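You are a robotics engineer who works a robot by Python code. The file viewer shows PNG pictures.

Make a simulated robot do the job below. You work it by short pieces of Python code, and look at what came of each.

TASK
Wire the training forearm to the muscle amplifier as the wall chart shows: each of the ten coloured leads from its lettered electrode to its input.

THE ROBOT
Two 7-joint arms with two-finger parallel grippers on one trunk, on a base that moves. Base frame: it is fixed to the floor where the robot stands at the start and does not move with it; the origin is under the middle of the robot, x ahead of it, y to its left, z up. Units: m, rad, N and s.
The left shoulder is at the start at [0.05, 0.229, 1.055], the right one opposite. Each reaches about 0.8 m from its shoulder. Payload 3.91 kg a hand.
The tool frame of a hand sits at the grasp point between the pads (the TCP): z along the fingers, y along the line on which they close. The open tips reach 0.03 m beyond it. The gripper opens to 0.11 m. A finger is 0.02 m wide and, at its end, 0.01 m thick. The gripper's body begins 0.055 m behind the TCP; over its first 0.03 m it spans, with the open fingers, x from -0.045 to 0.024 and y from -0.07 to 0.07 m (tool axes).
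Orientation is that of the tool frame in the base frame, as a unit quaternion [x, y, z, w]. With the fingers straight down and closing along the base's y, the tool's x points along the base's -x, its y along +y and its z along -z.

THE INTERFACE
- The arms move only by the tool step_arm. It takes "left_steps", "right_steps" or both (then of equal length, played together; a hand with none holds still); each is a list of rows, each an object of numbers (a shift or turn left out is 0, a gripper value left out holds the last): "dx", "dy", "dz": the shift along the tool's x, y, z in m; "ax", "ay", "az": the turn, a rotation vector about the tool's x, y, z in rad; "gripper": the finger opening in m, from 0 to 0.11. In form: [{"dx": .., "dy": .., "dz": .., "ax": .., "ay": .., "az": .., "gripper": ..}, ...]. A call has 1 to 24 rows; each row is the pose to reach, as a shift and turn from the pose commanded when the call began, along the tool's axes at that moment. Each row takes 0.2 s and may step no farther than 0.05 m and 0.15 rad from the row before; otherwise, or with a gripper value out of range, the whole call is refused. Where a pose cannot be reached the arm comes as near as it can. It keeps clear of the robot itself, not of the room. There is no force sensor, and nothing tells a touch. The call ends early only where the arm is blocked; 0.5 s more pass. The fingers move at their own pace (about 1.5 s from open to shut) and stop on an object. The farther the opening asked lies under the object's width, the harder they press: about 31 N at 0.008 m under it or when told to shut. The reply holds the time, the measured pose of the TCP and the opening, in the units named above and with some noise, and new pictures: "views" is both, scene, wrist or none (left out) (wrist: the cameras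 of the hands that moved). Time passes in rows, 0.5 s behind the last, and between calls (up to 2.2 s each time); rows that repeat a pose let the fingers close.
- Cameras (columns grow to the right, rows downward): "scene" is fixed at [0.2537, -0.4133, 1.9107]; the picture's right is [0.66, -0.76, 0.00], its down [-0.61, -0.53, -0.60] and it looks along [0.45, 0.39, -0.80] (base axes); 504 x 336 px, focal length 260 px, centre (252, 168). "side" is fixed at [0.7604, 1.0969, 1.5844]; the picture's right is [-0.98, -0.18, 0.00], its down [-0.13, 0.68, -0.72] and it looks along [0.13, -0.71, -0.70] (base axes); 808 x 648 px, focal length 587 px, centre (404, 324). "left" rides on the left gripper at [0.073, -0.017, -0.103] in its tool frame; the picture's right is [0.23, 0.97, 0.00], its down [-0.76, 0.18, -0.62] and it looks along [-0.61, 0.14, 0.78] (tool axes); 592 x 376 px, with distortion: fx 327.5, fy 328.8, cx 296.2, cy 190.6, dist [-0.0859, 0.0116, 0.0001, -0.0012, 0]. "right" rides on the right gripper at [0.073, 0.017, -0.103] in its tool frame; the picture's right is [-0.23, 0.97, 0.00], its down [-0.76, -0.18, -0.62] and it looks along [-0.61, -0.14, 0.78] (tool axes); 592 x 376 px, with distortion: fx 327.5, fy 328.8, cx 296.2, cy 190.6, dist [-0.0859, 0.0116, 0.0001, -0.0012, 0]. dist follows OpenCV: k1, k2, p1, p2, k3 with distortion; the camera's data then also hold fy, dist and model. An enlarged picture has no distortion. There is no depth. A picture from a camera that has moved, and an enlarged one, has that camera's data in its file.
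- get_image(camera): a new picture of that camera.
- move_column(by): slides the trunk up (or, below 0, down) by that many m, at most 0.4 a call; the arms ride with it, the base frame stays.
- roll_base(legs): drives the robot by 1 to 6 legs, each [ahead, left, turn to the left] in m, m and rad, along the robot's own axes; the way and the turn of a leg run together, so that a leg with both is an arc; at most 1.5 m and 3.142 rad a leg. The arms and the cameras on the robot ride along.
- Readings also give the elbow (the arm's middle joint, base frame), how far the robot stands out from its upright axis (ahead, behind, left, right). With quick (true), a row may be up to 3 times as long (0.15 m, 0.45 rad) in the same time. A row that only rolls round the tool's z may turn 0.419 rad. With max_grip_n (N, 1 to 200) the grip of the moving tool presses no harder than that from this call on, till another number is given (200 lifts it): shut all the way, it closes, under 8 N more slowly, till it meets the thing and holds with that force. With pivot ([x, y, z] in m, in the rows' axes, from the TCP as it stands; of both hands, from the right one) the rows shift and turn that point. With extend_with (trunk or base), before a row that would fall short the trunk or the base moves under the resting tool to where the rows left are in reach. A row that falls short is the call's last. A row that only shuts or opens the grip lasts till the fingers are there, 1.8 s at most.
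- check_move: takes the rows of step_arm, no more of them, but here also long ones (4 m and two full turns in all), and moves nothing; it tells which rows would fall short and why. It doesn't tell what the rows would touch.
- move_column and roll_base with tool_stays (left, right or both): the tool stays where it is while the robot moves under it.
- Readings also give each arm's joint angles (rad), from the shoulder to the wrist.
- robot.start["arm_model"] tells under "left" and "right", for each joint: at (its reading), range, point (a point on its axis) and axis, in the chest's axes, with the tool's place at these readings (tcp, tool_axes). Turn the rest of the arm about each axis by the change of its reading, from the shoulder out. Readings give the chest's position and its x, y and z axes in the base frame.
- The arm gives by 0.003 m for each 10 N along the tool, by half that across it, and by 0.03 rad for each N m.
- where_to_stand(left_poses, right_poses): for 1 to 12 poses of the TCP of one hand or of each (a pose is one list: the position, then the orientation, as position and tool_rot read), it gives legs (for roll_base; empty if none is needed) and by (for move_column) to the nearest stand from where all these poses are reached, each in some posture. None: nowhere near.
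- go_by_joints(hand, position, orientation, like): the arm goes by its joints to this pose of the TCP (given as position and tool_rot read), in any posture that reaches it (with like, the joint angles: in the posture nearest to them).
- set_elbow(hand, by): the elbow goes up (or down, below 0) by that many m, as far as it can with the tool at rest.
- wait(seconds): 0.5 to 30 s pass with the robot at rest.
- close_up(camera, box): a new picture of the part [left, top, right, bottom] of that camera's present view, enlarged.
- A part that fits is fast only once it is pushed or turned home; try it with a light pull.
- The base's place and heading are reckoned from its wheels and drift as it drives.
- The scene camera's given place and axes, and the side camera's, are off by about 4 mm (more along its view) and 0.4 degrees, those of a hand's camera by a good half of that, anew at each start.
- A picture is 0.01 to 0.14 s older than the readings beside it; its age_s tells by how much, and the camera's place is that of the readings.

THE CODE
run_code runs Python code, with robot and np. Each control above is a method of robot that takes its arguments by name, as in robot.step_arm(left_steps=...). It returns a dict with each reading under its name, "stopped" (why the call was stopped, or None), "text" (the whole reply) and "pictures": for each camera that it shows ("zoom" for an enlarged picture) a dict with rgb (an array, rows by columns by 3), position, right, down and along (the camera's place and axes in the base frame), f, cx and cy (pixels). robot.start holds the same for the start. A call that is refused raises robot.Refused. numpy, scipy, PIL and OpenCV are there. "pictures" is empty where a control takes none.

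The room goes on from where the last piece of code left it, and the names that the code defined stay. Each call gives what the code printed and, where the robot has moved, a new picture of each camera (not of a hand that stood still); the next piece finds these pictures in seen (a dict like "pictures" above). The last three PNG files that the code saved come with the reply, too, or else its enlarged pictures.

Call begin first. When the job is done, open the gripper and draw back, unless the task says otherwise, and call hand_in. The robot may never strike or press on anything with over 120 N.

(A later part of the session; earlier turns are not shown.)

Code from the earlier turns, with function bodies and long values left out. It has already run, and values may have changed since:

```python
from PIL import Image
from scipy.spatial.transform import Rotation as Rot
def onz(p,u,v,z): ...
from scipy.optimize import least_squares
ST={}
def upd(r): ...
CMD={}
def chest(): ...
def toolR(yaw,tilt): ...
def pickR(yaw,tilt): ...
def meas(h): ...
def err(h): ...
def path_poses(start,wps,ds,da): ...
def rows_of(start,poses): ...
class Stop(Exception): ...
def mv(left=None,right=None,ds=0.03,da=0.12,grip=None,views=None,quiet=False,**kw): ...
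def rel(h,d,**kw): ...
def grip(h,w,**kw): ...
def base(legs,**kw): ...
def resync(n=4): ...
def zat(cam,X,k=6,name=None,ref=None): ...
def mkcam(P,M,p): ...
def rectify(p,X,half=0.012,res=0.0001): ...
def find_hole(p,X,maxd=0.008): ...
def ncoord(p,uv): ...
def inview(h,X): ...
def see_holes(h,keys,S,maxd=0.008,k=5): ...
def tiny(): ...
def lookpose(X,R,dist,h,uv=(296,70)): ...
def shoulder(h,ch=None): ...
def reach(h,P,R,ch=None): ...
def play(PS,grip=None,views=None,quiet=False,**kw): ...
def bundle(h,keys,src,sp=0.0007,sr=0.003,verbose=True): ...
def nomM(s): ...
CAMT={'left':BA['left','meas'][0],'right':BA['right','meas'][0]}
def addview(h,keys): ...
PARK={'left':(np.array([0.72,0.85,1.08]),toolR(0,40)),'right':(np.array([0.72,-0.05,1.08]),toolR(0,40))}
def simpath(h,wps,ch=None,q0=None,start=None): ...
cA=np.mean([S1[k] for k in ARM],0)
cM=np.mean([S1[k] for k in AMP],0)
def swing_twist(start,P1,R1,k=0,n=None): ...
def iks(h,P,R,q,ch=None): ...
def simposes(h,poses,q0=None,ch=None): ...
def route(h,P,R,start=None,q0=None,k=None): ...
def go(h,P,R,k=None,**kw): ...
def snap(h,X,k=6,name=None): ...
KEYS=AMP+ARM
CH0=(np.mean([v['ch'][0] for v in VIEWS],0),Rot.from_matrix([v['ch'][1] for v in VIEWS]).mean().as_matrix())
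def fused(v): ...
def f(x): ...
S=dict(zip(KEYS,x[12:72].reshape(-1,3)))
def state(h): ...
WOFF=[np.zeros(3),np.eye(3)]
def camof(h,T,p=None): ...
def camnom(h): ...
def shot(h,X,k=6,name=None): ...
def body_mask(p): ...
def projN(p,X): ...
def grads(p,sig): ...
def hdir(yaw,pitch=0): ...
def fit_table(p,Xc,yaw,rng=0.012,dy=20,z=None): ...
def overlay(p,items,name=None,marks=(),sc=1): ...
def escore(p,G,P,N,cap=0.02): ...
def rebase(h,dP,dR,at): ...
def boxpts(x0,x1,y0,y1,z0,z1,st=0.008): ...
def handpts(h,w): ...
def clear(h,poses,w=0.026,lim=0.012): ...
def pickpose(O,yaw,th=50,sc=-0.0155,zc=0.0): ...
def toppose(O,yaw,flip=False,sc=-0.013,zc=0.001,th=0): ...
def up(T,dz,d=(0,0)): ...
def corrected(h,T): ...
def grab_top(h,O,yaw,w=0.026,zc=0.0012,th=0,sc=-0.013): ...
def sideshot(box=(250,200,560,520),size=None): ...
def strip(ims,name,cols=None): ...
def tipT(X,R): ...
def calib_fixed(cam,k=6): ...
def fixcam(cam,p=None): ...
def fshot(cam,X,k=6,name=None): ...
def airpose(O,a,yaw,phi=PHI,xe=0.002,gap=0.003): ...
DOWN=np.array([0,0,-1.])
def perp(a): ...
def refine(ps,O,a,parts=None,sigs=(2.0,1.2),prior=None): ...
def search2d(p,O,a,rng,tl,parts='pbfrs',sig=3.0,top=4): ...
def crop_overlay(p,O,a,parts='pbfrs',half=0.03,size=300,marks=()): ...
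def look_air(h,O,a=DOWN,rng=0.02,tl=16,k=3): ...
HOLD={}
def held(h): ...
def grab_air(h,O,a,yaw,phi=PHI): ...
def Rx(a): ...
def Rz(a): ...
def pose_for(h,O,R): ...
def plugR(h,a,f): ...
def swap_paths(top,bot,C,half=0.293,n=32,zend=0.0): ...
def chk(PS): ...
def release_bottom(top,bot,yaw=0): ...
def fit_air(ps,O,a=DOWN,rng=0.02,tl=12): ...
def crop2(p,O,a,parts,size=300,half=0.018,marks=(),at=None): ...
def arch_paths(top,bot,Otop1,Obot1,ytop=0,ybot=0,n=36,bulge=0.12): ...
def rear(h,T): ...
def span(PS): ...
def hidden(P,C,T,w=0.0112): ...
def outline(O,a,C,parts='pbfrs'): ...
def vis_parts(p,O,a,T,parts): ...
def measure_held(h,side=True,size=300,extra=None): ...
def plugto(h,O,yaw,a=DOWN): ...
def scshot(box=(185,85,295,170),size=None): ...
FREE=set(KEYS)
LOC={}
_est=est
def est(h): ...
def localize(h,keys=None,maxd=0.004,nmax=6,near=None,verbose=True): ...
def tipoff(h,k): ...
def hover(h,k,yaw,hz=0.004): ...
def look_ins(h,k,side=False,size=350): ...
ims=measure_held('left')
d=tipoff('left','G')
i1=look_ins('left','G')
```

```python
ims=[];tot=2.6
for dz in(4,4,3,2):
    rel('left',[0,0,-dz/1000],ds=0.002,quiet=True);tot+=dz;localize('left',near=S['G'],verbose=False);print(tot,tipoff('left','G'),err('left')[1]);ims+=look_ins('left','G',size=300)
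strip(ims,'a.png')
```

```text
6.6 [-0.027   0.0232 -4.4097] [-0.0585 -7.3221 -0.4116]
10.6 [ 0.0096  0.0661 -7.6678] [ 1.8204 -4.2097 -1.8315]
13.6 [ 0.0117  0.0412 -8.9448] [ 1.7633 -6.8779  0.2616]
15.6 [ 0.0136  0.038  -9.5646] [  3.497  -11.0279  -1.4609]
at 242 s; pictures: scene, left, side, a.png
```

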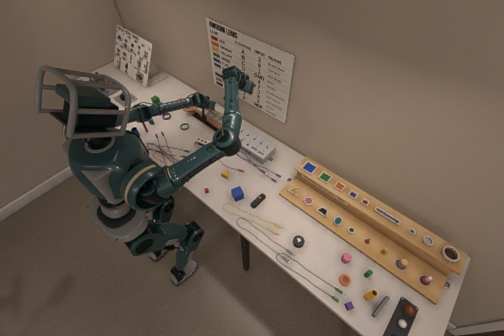

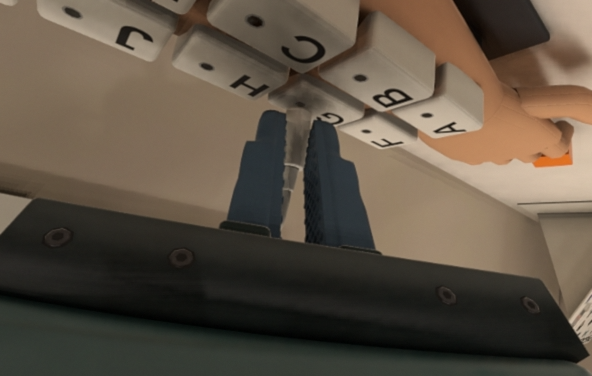

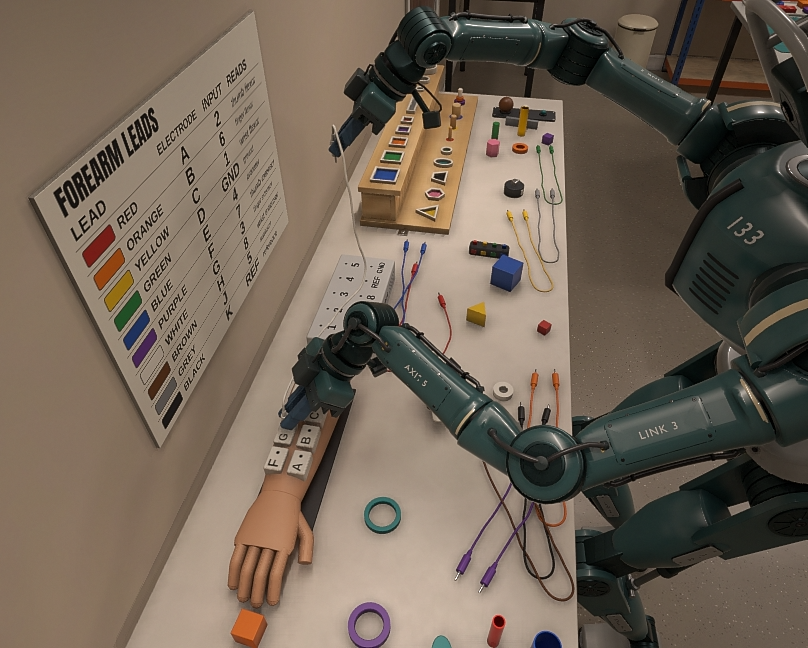

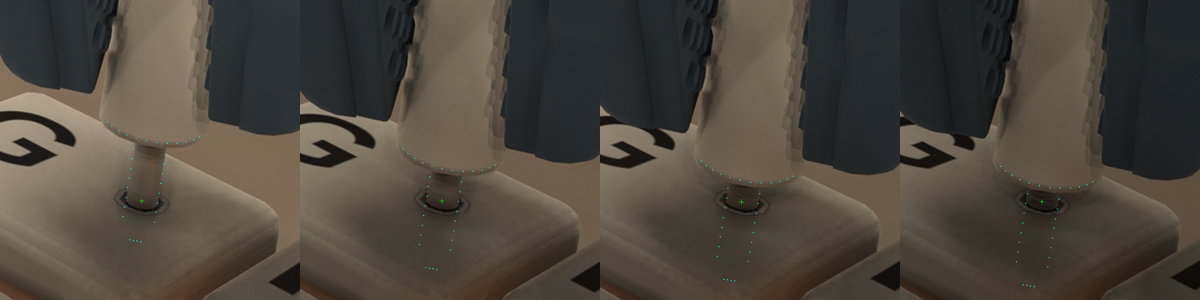

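```python
ims=[]
def rep(h,k):
    localize(h,near=S[k],verbose=False);P,R=est(h);print('tip',tipoff(h,k).round(2),'lag',((P-CMD[h][0])*1000).round(1),'rot',(Rot.from_matrix(R@CMD[h][1].T).as_rotvec()*1000).round(1),'axis',held(h)[1].round(3))
rep('left','G')
for d in(hdir(28)*0.001,hdir(28)*0.001):
    rel('left',d,quiet=True);rep('left','G');ims+=look_ins('left','G',size=300)
strip(ims,'a.png')
```

```text
tip [ 0.02  0.04 -9.57] lag [-1.7  0.4  6.7] rot [  4.2 -10.1   0.1] axis [ 0.004  0.011 -1.   ]
tip [ 0.02  0.02 -9.95] lag [-2.6 -0.   6.4] rot [ 3.8 -9.4 -0.5] axis [ 0.003  0.011 -1.   ]
tip [  0.04   0.03 -10.  ] lag [-3.2 -0.5  6.4] rot [ 4.3 -5.   1.2] axis [-0.001  0.011 -1.   ]
at 243 s; pictures: scene, side, a.png
```

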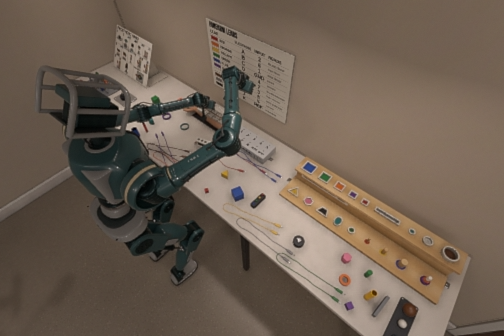

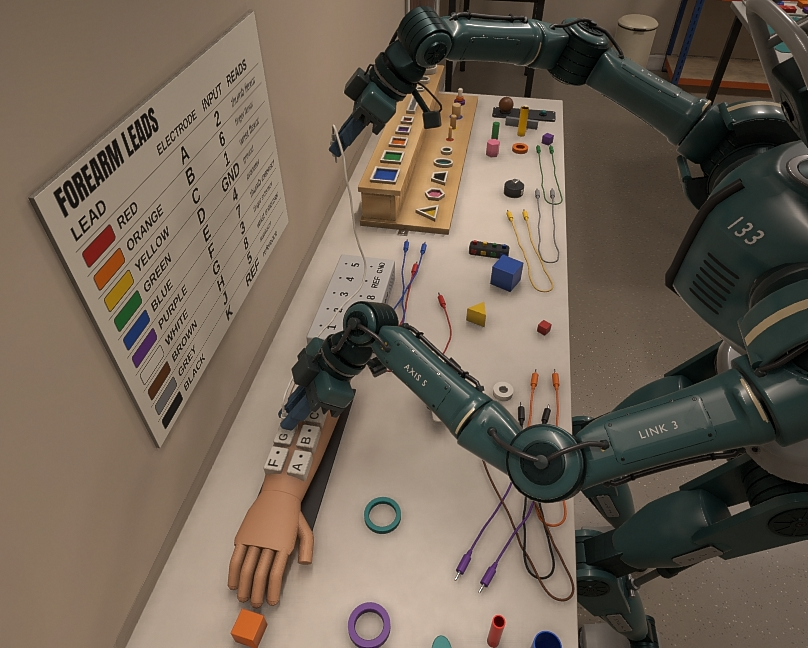

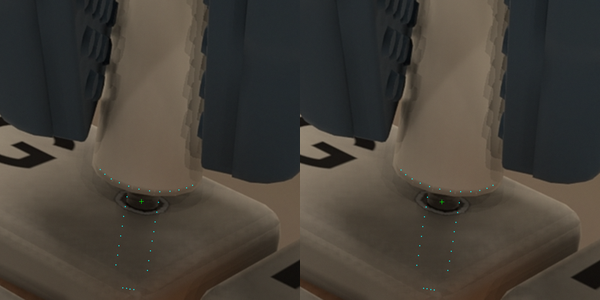

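```python
ims=[]
for i in range(4):
    rel('left',[0,0,-0.0015],quiet=True);rep('left','G');ims+=look_ins('left','G',size=300)
    if tipoff('left','G')[2]<-13.7 or (est('left')[0]-CMD['left'][0])[2]>0.0095:break
strip(ims,'a.png')
```

```text
STOPPED time_s: 243.2
left_position: [1.0267, 0.5918, 0.8782]
left_tool_rot: [-0.221, 0.91, 0.087, 0.338]
left_width: 0.0105
left_joint angles: [1.051, 0.281, -0.981, 1.11, 0.286, -1.388, 1.147]
left_elbow: [0.6713, 0.6999, 0.9975]
right_position: [1.0106, 0.266, 1.1618]
right_tool_rot: [-0.077, 0.938, 0.03, 0.337]
right_width: 0.0106
right_joint angles: [1.932, 0.433, -1.621, 1.18, 1.45, -1.213, 0.625]
right_elbow: [0.6684, 0.0589, 1.242]
left joints allow a turn about the tool's z of: [4.538, -2.443]
trunk travel left (down, up): [-0.357, 0.146]
robot x, y, heading: [0.3501, 0.4028, -0.007]
stands out: [0.706, 0.295, 0.374, 0.405]
chest position: [0.348, 0.4028, 1.1381]
chest axes: [[1.0, -0.0078, 0.0018], [0.0078, 1.0, 0.0003], [-0.0018, -0.0003, 1.0]]
Traceback (most recent call last):
  File "code9", line 48, in rel
    def rel(h,d,**kw): return mv(**{h:(CMD[h][0]+np.array(d,float),None)},**kw)
                              ~~^^^^^^^^^^^^^^^^^^^^^^^^^^^^^^^^^^^^^^^^^^^^^^^
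  File "code9", line 47, in mv
    return play(PS,grip,views,quiet,**kw)
  File "code16", line 9, in play
    return _play(PS,grip,views,quiet,**kw)
  File "code9", line 35, in play
    print('STOPPED',r['text']);[sync(h) for h in PS];raise Stop(str(r['stopped']))
                                                     ^^^^^^^^^^^^^^^^^^^^^^^^^^^^^
Stop: None
at 243 s; pictures: scene, side
```

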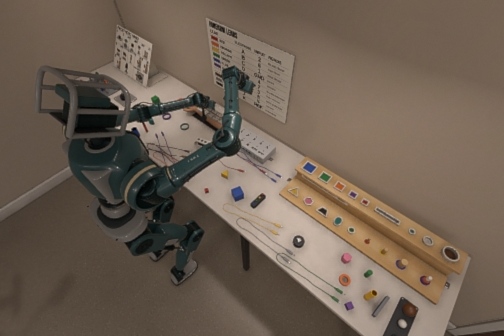

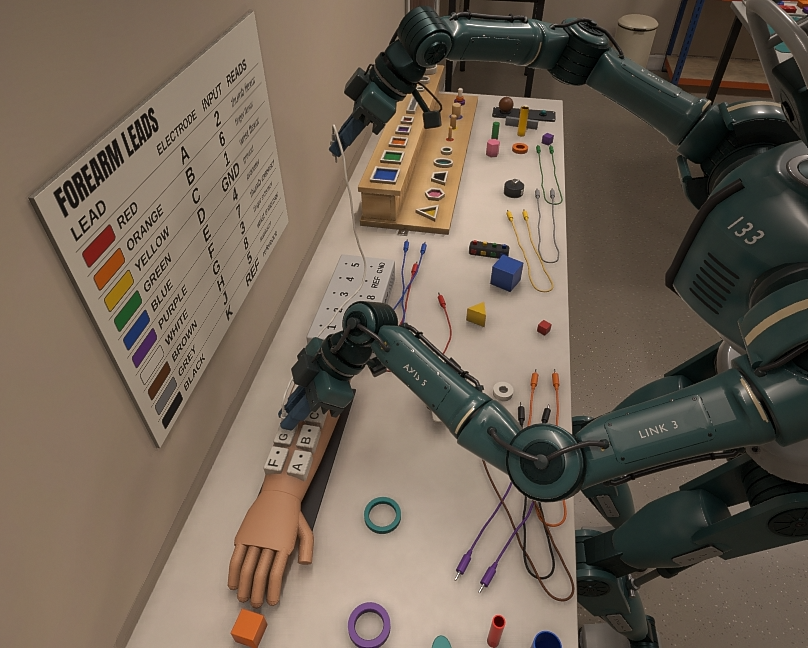

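```python
_h=HOLD['left'];HOLD['left']=(_h[0],np.array([0.651,-0.007,0.759])/np.linalg.norm([0.651,-0.007,0.759]));Rk=plugR('left',DOWN,hdir(28));HOLD['left']=_h
CMD['left']=(np.array([1.0284,0.5898,0.8853-0.0145])+hdir(28)*0.002,Rk)
def play(PS,grip=None,views=None,quiet=False,tol=6,**kw):
    for h in PS:
        m=max(reach(h,*p) for p in PS[h])
        if m>0.598 and m>reach(h,*CMD[h])+0.001 and tol<10: raise Stop(f'{h} beyond reach {m:.3f}')
    n=max(len(v) for v in PS.values());r=None
    PS={h:v+[v[-1]]*(n-len(v)) for h,v in PS.items()}
    for i in range(0,n,24):
        a=dict(kw)
        for h in PS:
            rows=rows_of(CMD[h],PS[h][i:i+24])
            if grip and h in grip:
                for x in rows:x['gripper']=float(grip[h])
            a[h+'_steps']=rows
        if views and i+24>=n:a['views']=views
        r=upd(robot.step_arm(**a));LAST[0]=r
        for h in PS:CMD[h]=PS[h][i:i+24][-1]
        if r['stopped'] or 'out of reach' in r['text'] or 'short by' in r['text']:
            print('STOPPED',r['stopped'],r['text'])
            for h in PS:CMD[h]=_est(h)
            raise Stop('robot stopped')
        for h in PS:
            e=(_est(h)[0]-CMD[h][0])*1000
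            if np.linalg.norm(e)>tol:raise Stop(f'{h} lags {e.round(1)} (CMD kept)')
    if not quiet:
        for h in PS:print(h,CMD[h][0].round(4),'err',((_est(h)[0]-CMD[h][0])*1000).round(1),'w',ST[h+'_width'],'q',np.round(ST[h+'_joint angles'],2))
    return r
LAST=[None]
rep('left','G');strip(look_ins('left','G',size=400),'a.png')
```

```text
tip [  0.07   0.03 -10.05] lag [-3.1 -0.4  7.9] rot [ 3.8 -3.3  1. ] axis [-0.003  0.01  -1.   ]
at 243 s; pictures: a.png
```

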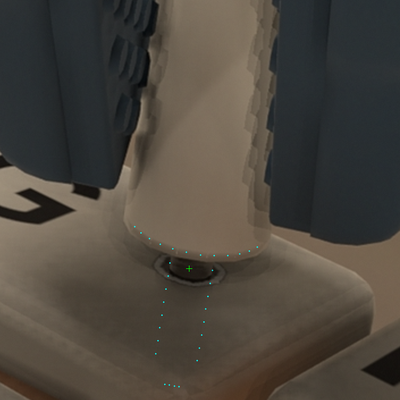

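```python
def wiggle(h,k,lat=0.001,ang=0.012,n=8):
    P,R=CMD[h];piv=S[k];ps=[]
    for i in range(n+1):
        c,s_=np.cos(2*np.pi*i/n),np.sin(2*np.pi*i/n);Q=Rot.from_rotvec([ang*c,ang*s_,0]).as_matrix();ps.append((Q@(P-piv)+piv+lat*np.array([c,s_,0]),Q@R))
    play({h:ps+[(P,R)]},quiet=True,tol=14)
wiggle('left','G',0.0012,0.0);rep('left','G')
wiggle('left','G',0.0,0.02);rep('left','G')
strip(look_ins('left','G',size=400),'a.png')
```

```text
tip [  0.1    0.06 -13.08] lag [-2.9 -0.4  4.9] rot [ 3.9 -0.6  1.9] axis [-0.006  0.01  -1.   ]
tip [  0.09   0.09 -13.55] lag [-2.7 -0.6  4.5] rot [7.6 2.9 4.7] axis [-0.01   0.014 -1.   ]
at 248 s; pictures: scene, left, side, a.png
```

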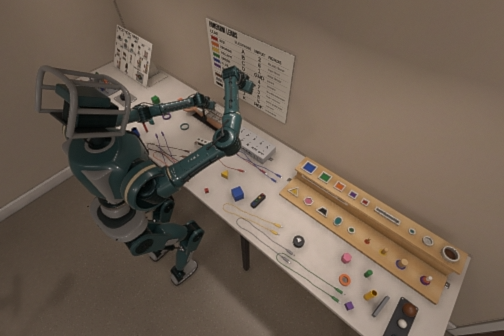

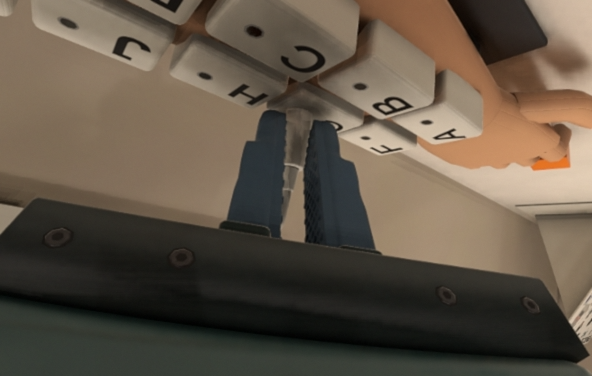

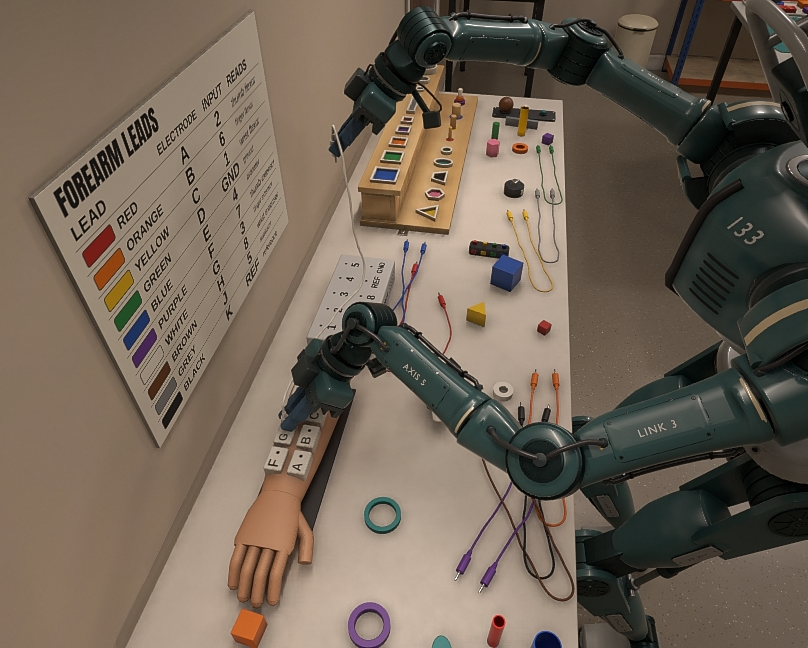

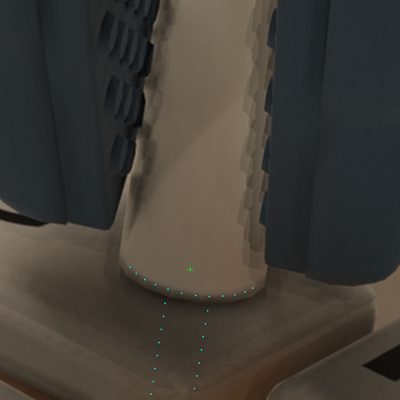

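```python
rel('left',np.r_[-hdir(28)[:2]*0.0007,-0.002],quiet=True,tol=14);rep('left','G')
wiggle('left','G',0.0012,0.0);rep('left','G')
wiggle('left','G',0.0012,0.0);rep('left','G')
strip(look_ins('left','G',size=400),'a.png')
```

```text
tip [  0.1    0.09 -14.07] lag [-2.3 -0.3  5.9] rot [ 7.9 -1.7  5.2] axis [-0.005  0.015 -1.   ]
tip [  0.09   0.08 -14.11] lag [-2.2 -0.4  5.9] rot [8.3 0.6 6.5] axis [-0.007  0.015 -1.   ]
tip [  0.11   0.1  -14.1 ] lag [-2.1 -0.4  5.9] rot [9.1 1.6 7.5] axis [-0.008  0.016 -1.   ]
at 252 s; pictures: scene, side, a.png
```

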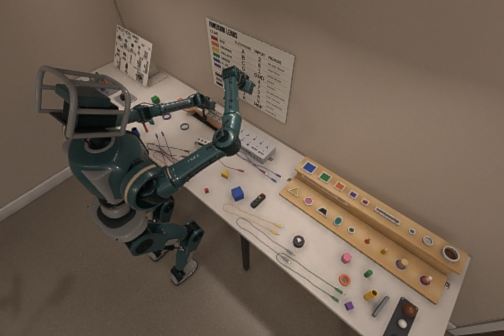

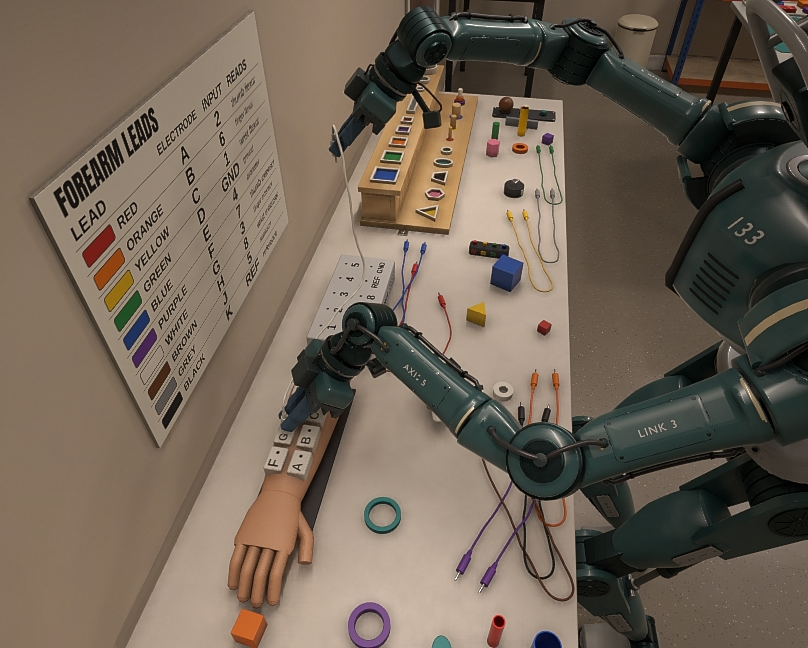

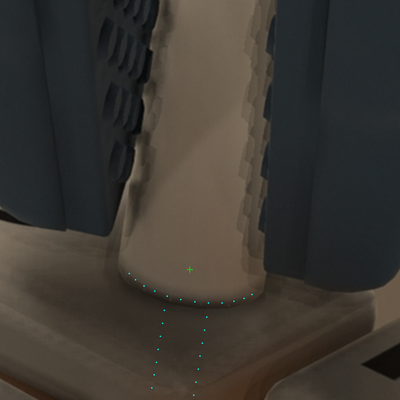

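```python
N0=(np.array([1.0284,0.5898,0.8738]),Rk)
mv(left=N0,ds=0.003,quiet=True,tol=14);rep('left','G')
mv(left=up(N0,0.0012),quiet=True,tol=14);rep('left','G')
mv(left=up(N0,-0.002),quiet=True,tol=14);rep('left','G')
mv(left=N0,quiet=True)
grip('left',0.024,quiet=True);FREE.discard('G');HOLD.pop('left')
P,R=CMD['left'];mv(left=(P-R[:,2]*0.03-hdir(28)*0.01,R),ds=0.01,quiet=True)
localize('left',near=S['G']);p=shot('left',S['G']+[0,0,0.015],3);im=crop2(p,S['G'],DOWN,'bfs',450,0.03,at=S['G']+[0,0,0.015]);im.save('a.png')
mv(left=(P-R[:,2]*0.08-hdir(28)*0.04,R),ds=0.02,quiet=True)
go('left',*lookpose(np.array([1.05,0.45,0.85]),toolR(-25,12),0.36,'left',(296,90)),grip={'left':0.11})
```

```text
tip [  0.1    0.07 -14.08] lag [-1.2  0.4  0.9] rot [ 5.6 -1.8  1.9] axis [-0.005  0.012 -1.   ]
tip [  0.09   0.07 -14.09] lag [-1.2  0.5 -0.3] rot [ 5.1 -1.9  0.5] axis [-0.005  0.012 -1.   ]
tip [  0.11   0.07 -14.07] lag [-1.3  0.5  2.9] rot [ 5.  -3.2  1.2] axis [-0.003  0.012 -1.   ]
left loc ['B', 'H', 'F', 'C', 'A', 'J'] [-0.3  0.1  0.2  0.8  0.  -0.1] res 0.5
left [0.9486 0.4813 1.0676] err [-1.  -0.6  0.1] w 0.1098 q [ 1.47  0.2  -0.92  1.1   1.09 -1.87  0.31]
at 260 s; pictures: scene, left, side, a.png
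```

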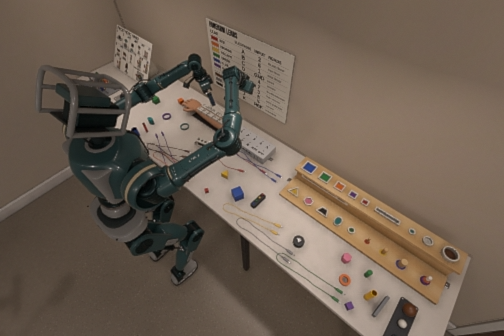

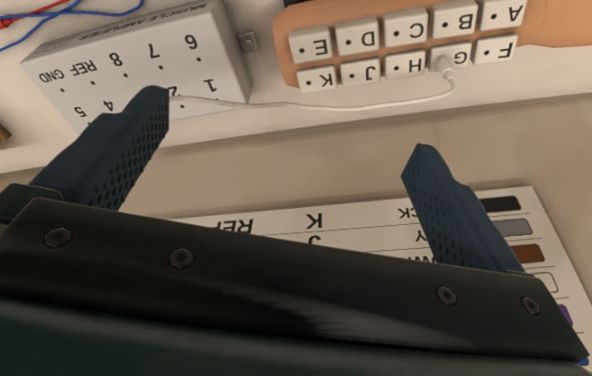

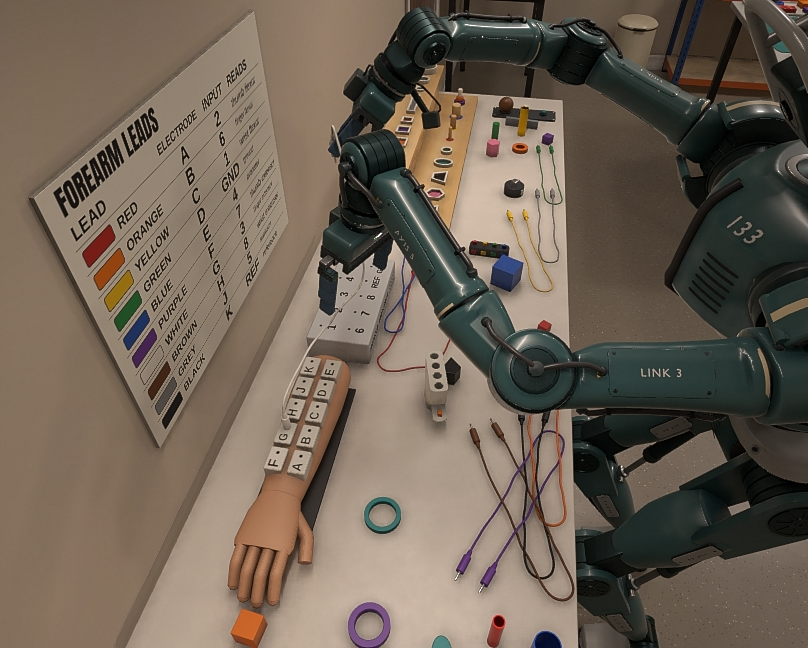

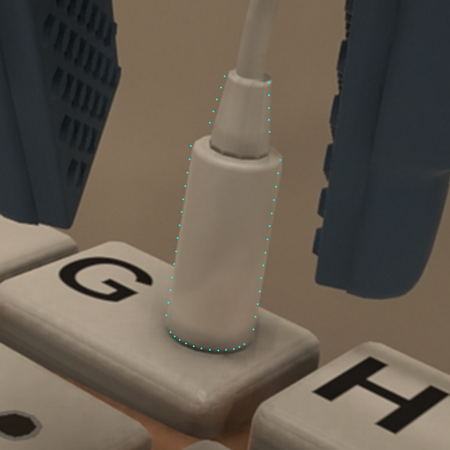

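```python
go('left',*lookpose(np.array([1.06,0.44,0.85]),toolR(-50,5),0.42,'left',(296,90)))
def wshot(h,X,k=2,size=None):
    im=Image.fromarray(shot(h,X,k)['rgb']).rotate(180);return im.resize(size,Image.LANCZOS) if size else im
ims=[]
for O,y in(([1.11,0.20,1.05],0),([1.115,0.20,0.95],-10),([1.115,0.22,0.87],-10)):
    mv(right=plugto('right',O,y),ds=0.02);ims.append(wshot('left',[1.06,0.42,0.86],1.5))
strip(ims,'a.png')
```

```text
Traceback (most recent call last):
  File "code55", line 1, in <module>
    go('left',*lookpose(np.array([1.06,0.44,0.85]),toolR(-50,5),0.42,'left',(296,90)))
    ~~^^^^^^^^^^^^^^^^^^^^^^^^^^^^^^^^^^^^^^^^^^^^^^^^^^^^^^^^^^^^^^^^^^^^^^^^^^^^^^^^
  File "code19", line 30, in go
    def go(h,P,R,k=None,**kw): return play({h:route(h,P,R,k=k)[0]},**kw)
                                      ~~~~^^^^^^^^^^^^^^^^^^^^^^^^^^^^^^
  File "code51", line 6, in play
    if m>0.598 and m>reach(h,*CMD[h])+0.001 and tol<10: raise Stop(f'{h} beyond reach {m:.3f}')
                                                        ^^^^^^^^^^^^^^^^^^^^^^^^^^^^^^^^^^^^^^^
Stop: left beyond reach 0.604
at 260 s; pictures: none, as the robot has not moved
```

```python
WATCH={'left':lookpose(np.array([1.05,0.44,0.85]),toolR(-45,20),0.42,'left',(296,90)),'right':lookpose(np.array([1.05,0.38,0.85]),toolR(45,20),0.42,'right',(296,90))}
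print(WATCH['left'][0]);go('left',*WATCH['left'])
def wshot(h,X,k=2,size=None):
    im=Image.fromarray(shot(h,X,k)['rgb']).rotate(180);return im.resize(size,Image.LANCZOS) if size else im
ims=[]
for O,y in(([1.10,0.22,1.03],0),([1.108,0.20,0.95],0),([1.108,0.22,0.87],0)):
    T=plugto('right',O,y);print(np.linalg.norm(np.array(O)-S['G']),reach('right',*T));mv(right=T,ds=0.02);ims.append(wshot('left',[1.06,0.42,0.86],1.5))
strip(ims,'a.png')
```

```text
[0.9135 0.5488 1.0961]
left [0.9135 0.5488 1.0961] err [-2.  -0.1  0.5] w 0.1098 q [ 1.45  0.52 -0.92  1.44  1.35 -1.78  0.04]
0.42663296481343965 0.568810311605025
right [1.0824 0.2199 1.0619] err [ 0.2 -0.1 -0.1] w 0.0106 q [ 1.73  0.34 -1.66  0.87  1.34 -1.05  0.61]
0.4182514489489471 0.571264755818861
right [1.0904 0.1999 0.9819] err [-0.8 -0.6 -0.3] w 0.0106 q [ 1.61  0.36 -1.7   0.86  1.3  -0.91  0.62]
0.38543772454816505 0.5792435444631169
right [1.0904 0.2199 0.9019] err [ 0.2 -1.   0.4] w 0.0106 q [ 1.48  0.29 -1.75  0.77  1.24 -0.78  0.69]
at 267 s; pictures: scene, right, left, side, a.png
```

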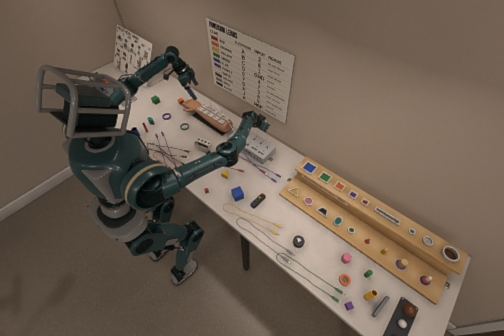

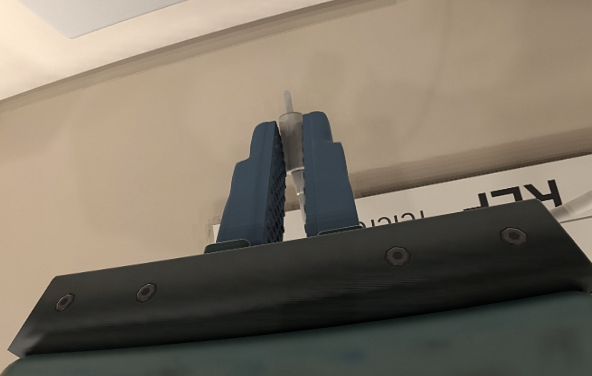

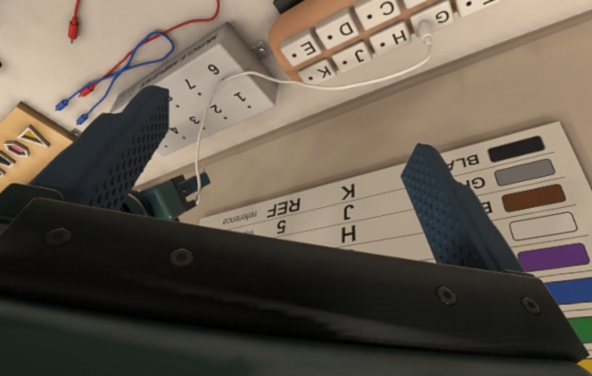

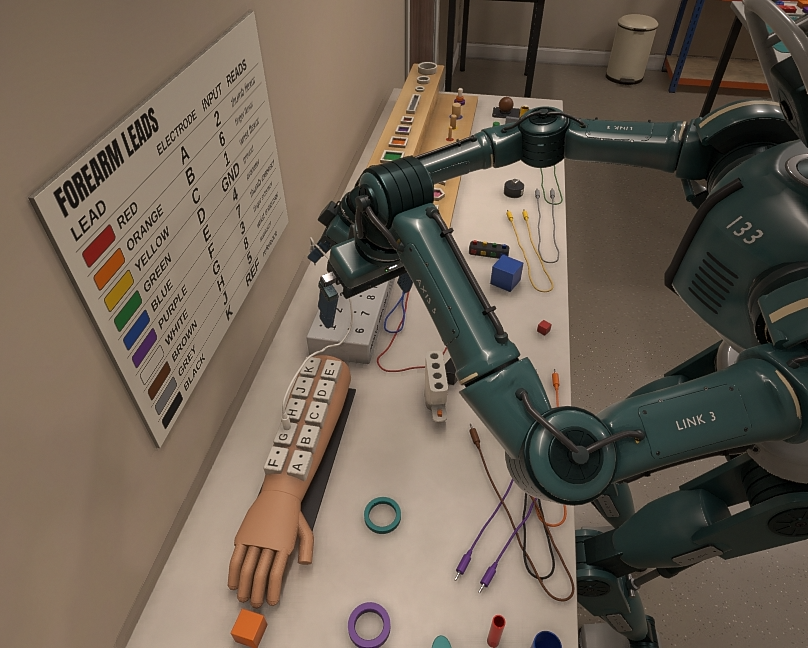

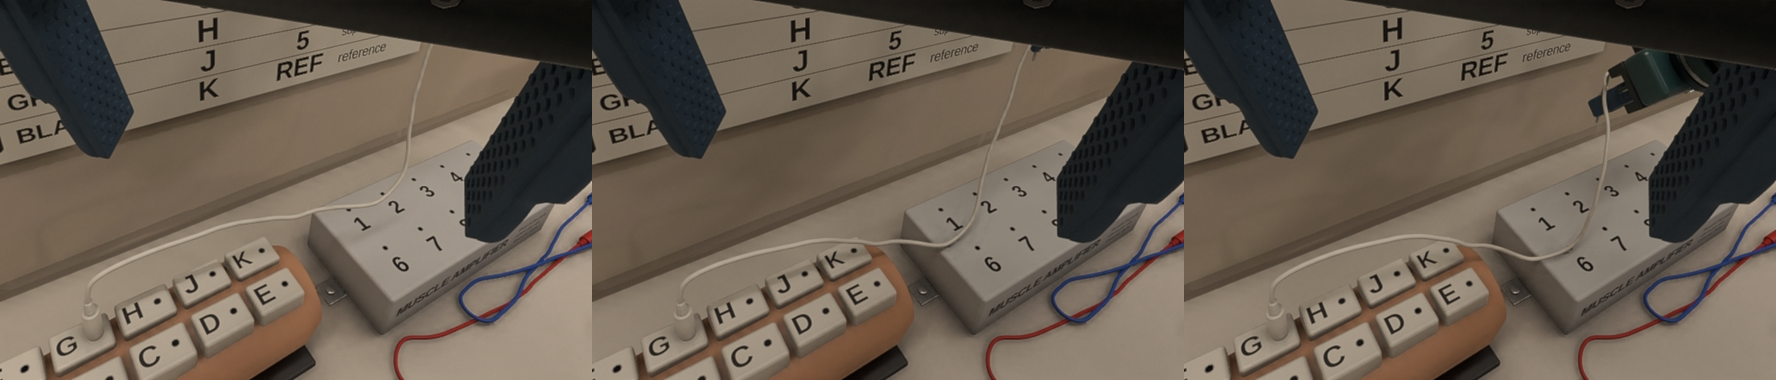

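```python
def align(h,k,yaw,side=False,extra=None,do_hover=True):
    if do_hover:hover(h,k,yaw)
    localize(h,near=S[k]);ex=shot(extra,S[k]+[0,0,0.015],6) if extra else None
    ims=measure_held(h,side=side,extra=ex)
    for it in range(3):
        d=tipoff(h,k);print('off',d.round(2))
        if np.hypot(*d[:2])<0.35 and d[2]<3.5:break
        rel(h,-np.array([d[0],d[1],d[2]-2.5])/1000,quiet=True);localize(h,near=S[k],verbose=False)
    return ims+look_ins(h,k,size=300)
NEU={}
def enter(h,k):
    d=tipoff(h,k);rel(h,[0,0,-(d[2]+3)/1000],ds=0.002,quiet=True);localize(h,near=S[k],verbose=False);d2=tipoff(h,k);print('entered',d2.round(2))
    NEU[h]=(CMD[h][0]+[0,0,-0.011],CMD[h][1]);return look_ins(h,k,size=300)
def push(h,k,over=0.005):
    N,R=NEU[h];f=R[:,2].copy();f[2]=0;f/=np.linalg.norm(f)
    for it in range(4):
        P0=CMD[h][0].copy();P1=N+[0,0,-over]+f*over*0.2;n=16 if it==0 else 4;ps=[]
        for i in range(1,n+9):
            t=min(1,i/n);ps.append((P0+(P1-P0)*t+0.001*min(1,i/3)*np.array([np.cos(np.pi*i/4),np.sin(np.pi*i/4),0]),R))
        play({h:ps[:23]+[(P1,R)]},quiet=True,tol=15);localize(h,near=S[k],verbose=False);d=tipoff(h,k);print('push',over,d.round(2))
        if d[2]<-13.9:break
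        over+=0.0015
    return d[2]
def unload(h,k):
    N=NEU[h];mv(**{h:N},ds=0.003,quiet=True,tol=14);mv(**{h:up(N,0.0012)},quiet=True,tol=14);localize(h,near=S[k],verbose=False);print('light pull',tipoff(h,k).round(2))
    mv(**{h:up(N,-0.003)},quiet=True,tol=14);im=look_ins(h,k,size=300);mv(**{h:N},quiet=True);return im
def letgo(h,k,w=0.022):
    grip(h,w,quiet=True);FREE.discard(k);HOLD.pop(h);P,R=CMD[h];f=R[:,2].copy();f[2]=0;f/=np.linalg.norm(f)
    mv(**{h:(P-R[:,2]*0.034-f*0.004,R)},ds=0.01,quiet=True)
    localize(h,near=S[k],verbose=False);p=shot(h,S[k]+[0,0,0.015],3);im=crop2(p,S[k],DOWN,'bfs',300,0.028,at=S[k]+[0,0,0.015])
    mv(**{h:(P-R[:,2]*0.09-f*0.015,R)},ds=0.02,quiet=True);return [im]
ims=align('right','3',15,side=False,extra='left');ims+=enter('right','3');strip(ims,'a.png')
```

```text
clear {} 0.549
right loc ['3', '4', '2', '5', '1'] [-0.  -0.5  0.2 -0.2 -0.  -0.5] res 0.2
right held [ 6.5  0.2 35.7] [ 0.646 -0.011  0.763] tip moved [-0.1  0.1  0.2] score 0.72 [33, 17]
off [-0.42 -0.26  3.93]
off [0.37 0.58 2.31]
off [-0.32 -0.08  2.23]
entered [-0.45 -0.1  -2.34]
at 271 s; pictures: scene, right, side, a.png
```

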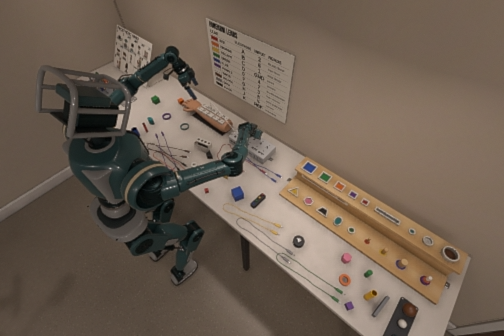

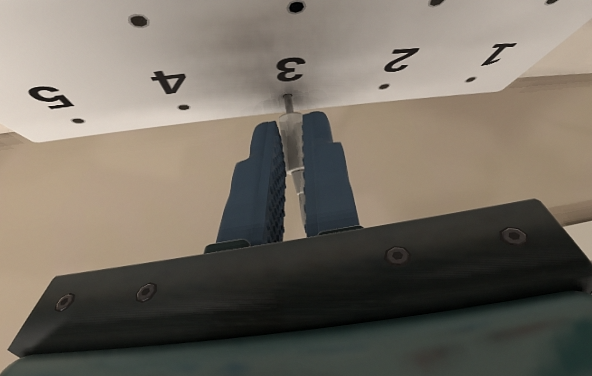

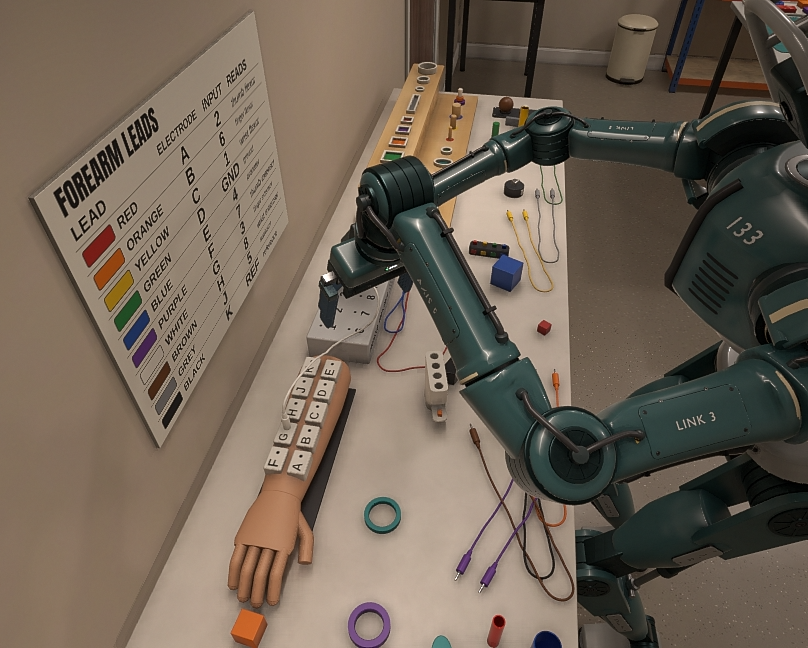

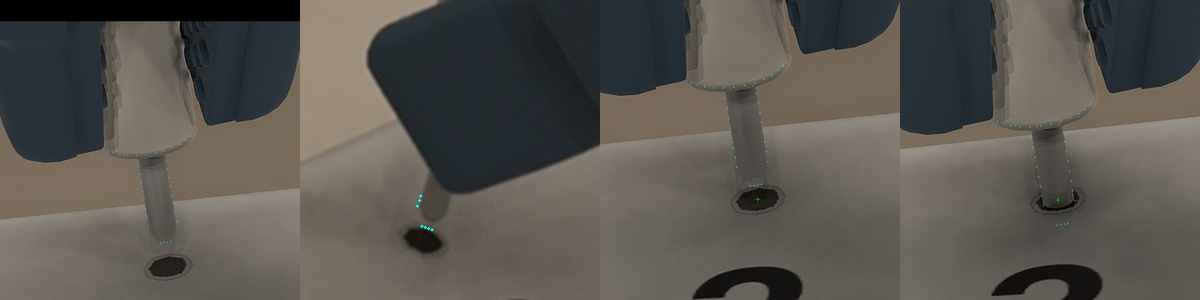

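```python
dz=push('right','3')
if dz<-13.7:
    ims=unload('right','3');ims+=letgo('right','3');strip(ims,'a.png')
    go('right',*PARK['right'],quiet=True)
    go('left',*lookpose(np.array([1.0,0.42,0.82]),toolR(0,5),0.40,'left',(296,100)),quiet=True)
    wshot('left',[1.0,0.42,0.82],1.6,(888,570)).save('b.png')
```

```text
push 0.005 [ -0.5   -0.1  -13.74]
push 0.006500000000000001 [ -0.44  -0.06 -13.92]
light pull [ -0.52  -0.12 -13.72]
at 289 s; pictures: scene, right, left, side, a.png, b.png
```

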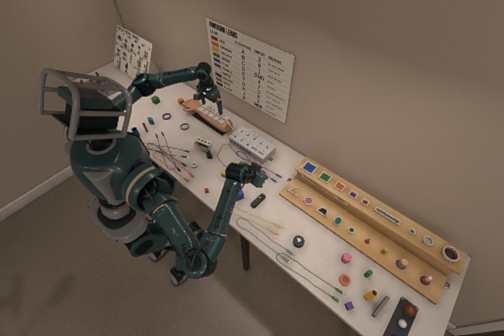

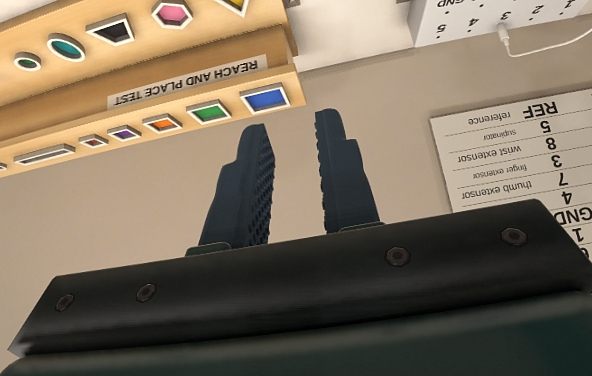

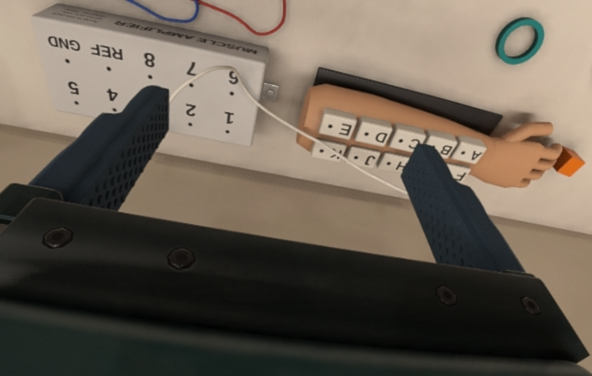

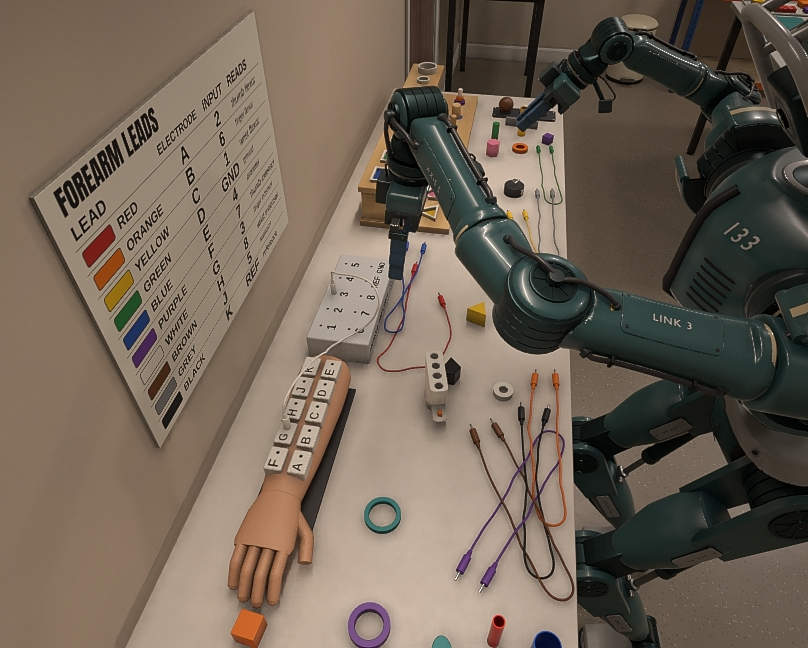

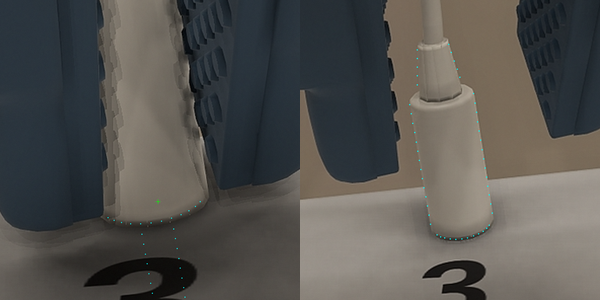

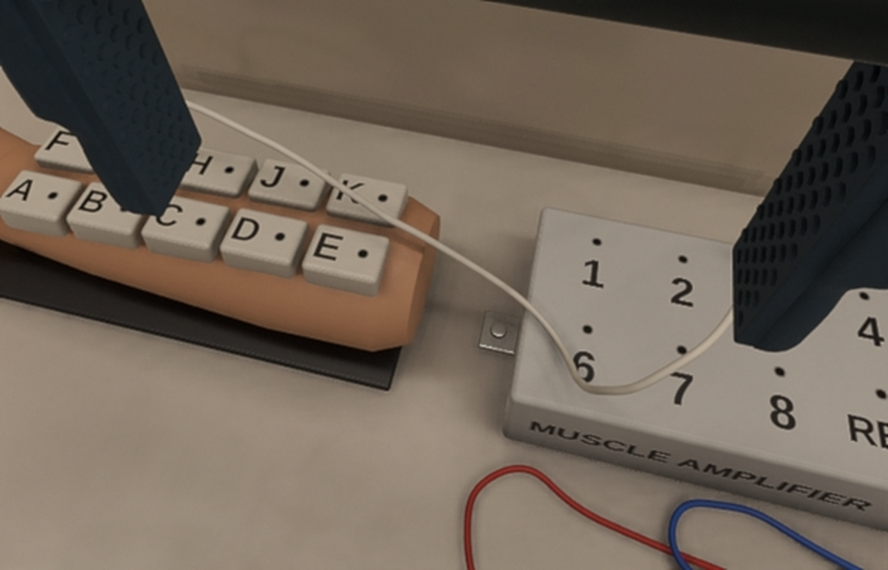

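```python
print('pelvis',onz(fixcam('side'),728,420,0.78),'chest',onz(fixcam('side'),668,275,1.02))
CHS=[];LOCS=[]
_upd0=upd
def upd(r):
    global CH0
    _upd0(r)
    if 'chest position' in r:
        c=chest()
        if not CHS or np.abs(c[0]-CHS[-1][0]).max()>0:
            CHS.append(c)
            if len(CHS)<12 and NEWBASE[0]:
                CH0=(np.mean([x[0] for x in CHS],0),Rot.from_matrix([x[1] for x in CHS]).mean().as_matrix());fit_woff()
    return r
NEWBASE=[False]
def fit_woff():
    if not LOCS:return
    A=[fused(s_) for s_,T in LOCS];B=[T for s_,T in LOCS];c=np.mean([a[0] for a in A],0)
    def f(x):
        Q=Rot.from_rotvec(x[3:]).as_matrix()
        return np.concatenate([np.r_[(Q@(a[0]-c)+c+x[:3]-b[0])/0.0004,Rot.from_matrix(Q@a[1]@b[1].T).as_rotvec()/0.001] for a,b in zip(A,B)]+[x[2:5]/[0.0003,0.0004,0.0004]])
    x=least_squares(f,np.zeros(6),x_scale=0.001).x;Q=Rot.from_rotvec(x[3:]).as_matrix();WOFF[0]=c+x[:3]-Q@c;WOFF[1]=Q
def resync(n=1):
    for h in('left','right'):CMD[h]=_est(h)
def base(legs,**kw):
    r=robot.roll_base(legs=legs,**kw);CHS.clear();LOCS.clear();LOC.clear();NEWBASE[0]=True;upd(r)
    if r['stopped']:print('BASE STOPPED',r['text'])
    upd(robot.wait(seconds=0.5));resync();print('base',ST['robot x, y, heading'],ST['chest position']);return r
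def column(by):
    r=upd(robot.move_column(by=by));upd(robot.wait(seconds=0.5));resync();print('chest',ST['chest position'],r['stopped'])
def chest_map():
    c,C=chest();return WOFF[1]@c+WOFF[0],WOFF[1]@C
def shoulder(h,ch=None):
    c,C=ch or chest_map();return c+C@np.array([0.05,0.229 if h=='left' else -0.229,0])
_iks=iks
def iks(h,P,R,q,ch=None): return _iks(h,P,R,q,ch or chest_map())
def reloc(h,maxd=0.014,nmax=8,keys=None):
    "wide search; refits the odometry-to-map shift"
    LOC.pop(h,None);P,R=est(h);C=camnom(h)['position'];w=ST[h+'_width'];obs={}
    ks=[k for k in (keys or KEYS) if k in FREE and inview(h,S[k]) and np.linalg.norm(S[k]-C)<0.42 and not hidden(S[k][None],C,(P,R),w).any()];ks.sort(key=lambda k:np.linalg.norm(S[k]-C))
    for k in ks:
        p=shot(h,S[k],5);uv=find_hole(p,S[k],maxd)
        if uv is not None:obs[k]=(uv-[p['cx'],p['cy']])/p['f']
        if len(obs)>=nmax:break
    if len(obs)<2:print('reloc: too few',list(obs));return False
    t,M=CAMT[h];X=np.array([S[k] for k in obs]);n=np.array(list(obs.values()));wide=maxd>0.005
    def f(x):
        Rr=Rot.from_rotvec(x[3:]).as_matrix()@R;c=(X-P-x[:3]-Rr@t)@(Rr@M);return np.r_[((c[:,:2]/c[:,2:]-n)/0.0002).ravel(),x[:3]/([.01,.01,.0005] if wide else .001),x[3:]/([.0012,.0012,.02] if wide else .002)]
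    s=least_squares(f,np.zeros(6),loss='soft_l1',f_scale=2,x_scale=0.001);x=s.x;print(h,'reloc',list(obs),(x*1000).round(1),'res',np.abs(s.fun[:-6]).max().round(1))
    W0=(WOFF[0].copy(),WOFF[1].copy());LOCS.append((state(h),(P+x[:3],Rot.from_rotvec(x[3:]).as_matrix()@R)));fit_woff()
    Q=WOFF[1]@W0[1].T
    for hh in CMD:CMD[hh]=(Q@(CMD[hh][0]-W0[0])+WOFF[0],Q@CMD[hh][1])
    return True
VIEWPOSE={'left':lookpose(cA,toolR(0,22),0.30,'left'),'right':lookpose(cM,toolR(0,22),0.32,'right')}
mv(left=(VIEWPOSE['left'][0]+[-0.05,0,0.03],VIEWPOSE['left'][1]),right=(VIEWPOSE['right'][0]+[-0.05,0,0.03],VIEWPOSE['right'][1]),grip={'left':0.11,'right':0.11})
base([[0.05,0,0]]);reloc('left');reloc('right',0.005);print(WOFF);tiny()
```

```text
pelvis [0.3342 0.4123 0.78  ] chest [0.494  0.3462 1.02  ]
left [0.8854 0.549  1.04  ] err [-1.2  0.3 -0. ] w 0.1098 q [ 1.6   0.65 -1.34  1.72  1.29 -1.62  1.04]
right [0.8864 0.2543 1.0225] err [-0.6  0.8  0.3] w 0.11 q [ 1.81  0.64 -1.69  1.71  1.43 -1.39  1.09]
base [0.3979, 0.4023, -0.009] [0.3997, 0.4021, 1.1351]
left reloc ['D', 'C', 'B', 'J', 'H', 'A', 'F', '1'] [ 0.5 -0.9  0.2  1.8  0.3  1.3] res 1.2
right reloc ['8', '7', 'REF', 'GND', '2', '4', '1', 'K'] [-0.6  0.1 -0.1  3.1  0.5  0.5] res 2.5
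[array([ 0.0007, -0.0013, -0.0001]), array([[ 1.    , -0.0012,  0.0001],
       [ 0.0012,  1.    , -0.0006],
       [-0.0001,  0.0006,  1.    ]])]
at 294 s; pictures: scene, right, left, side, t.png
```

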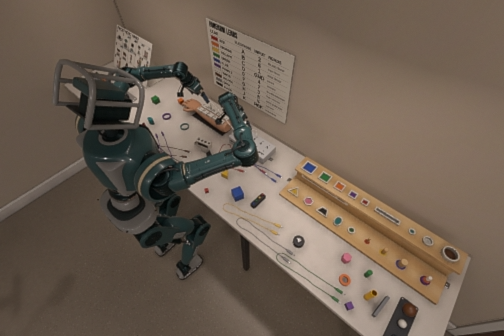

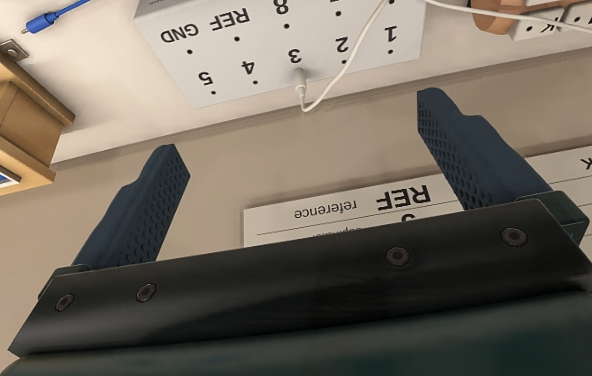

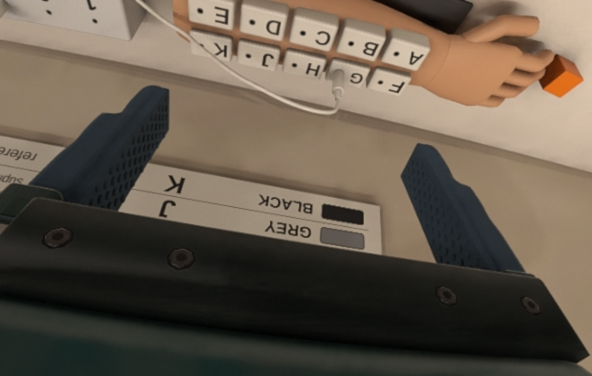

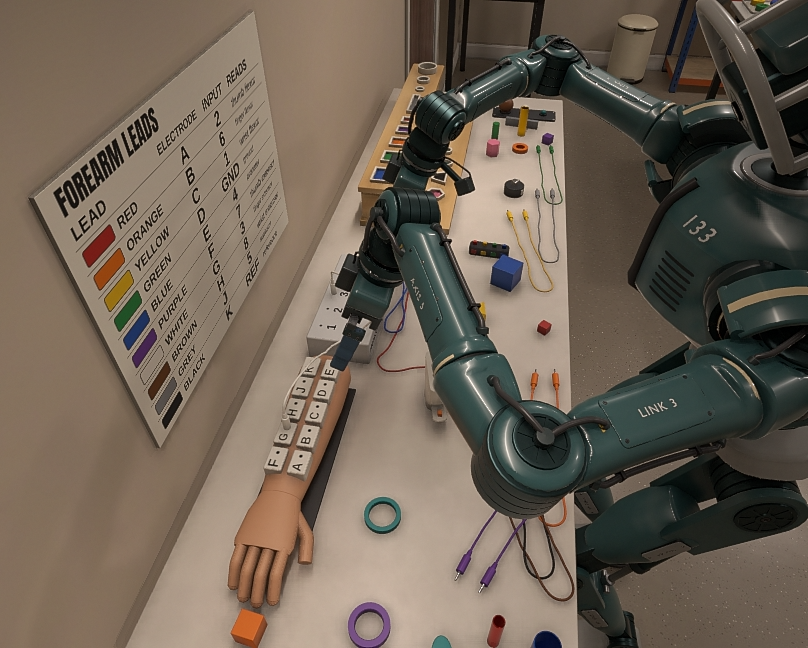

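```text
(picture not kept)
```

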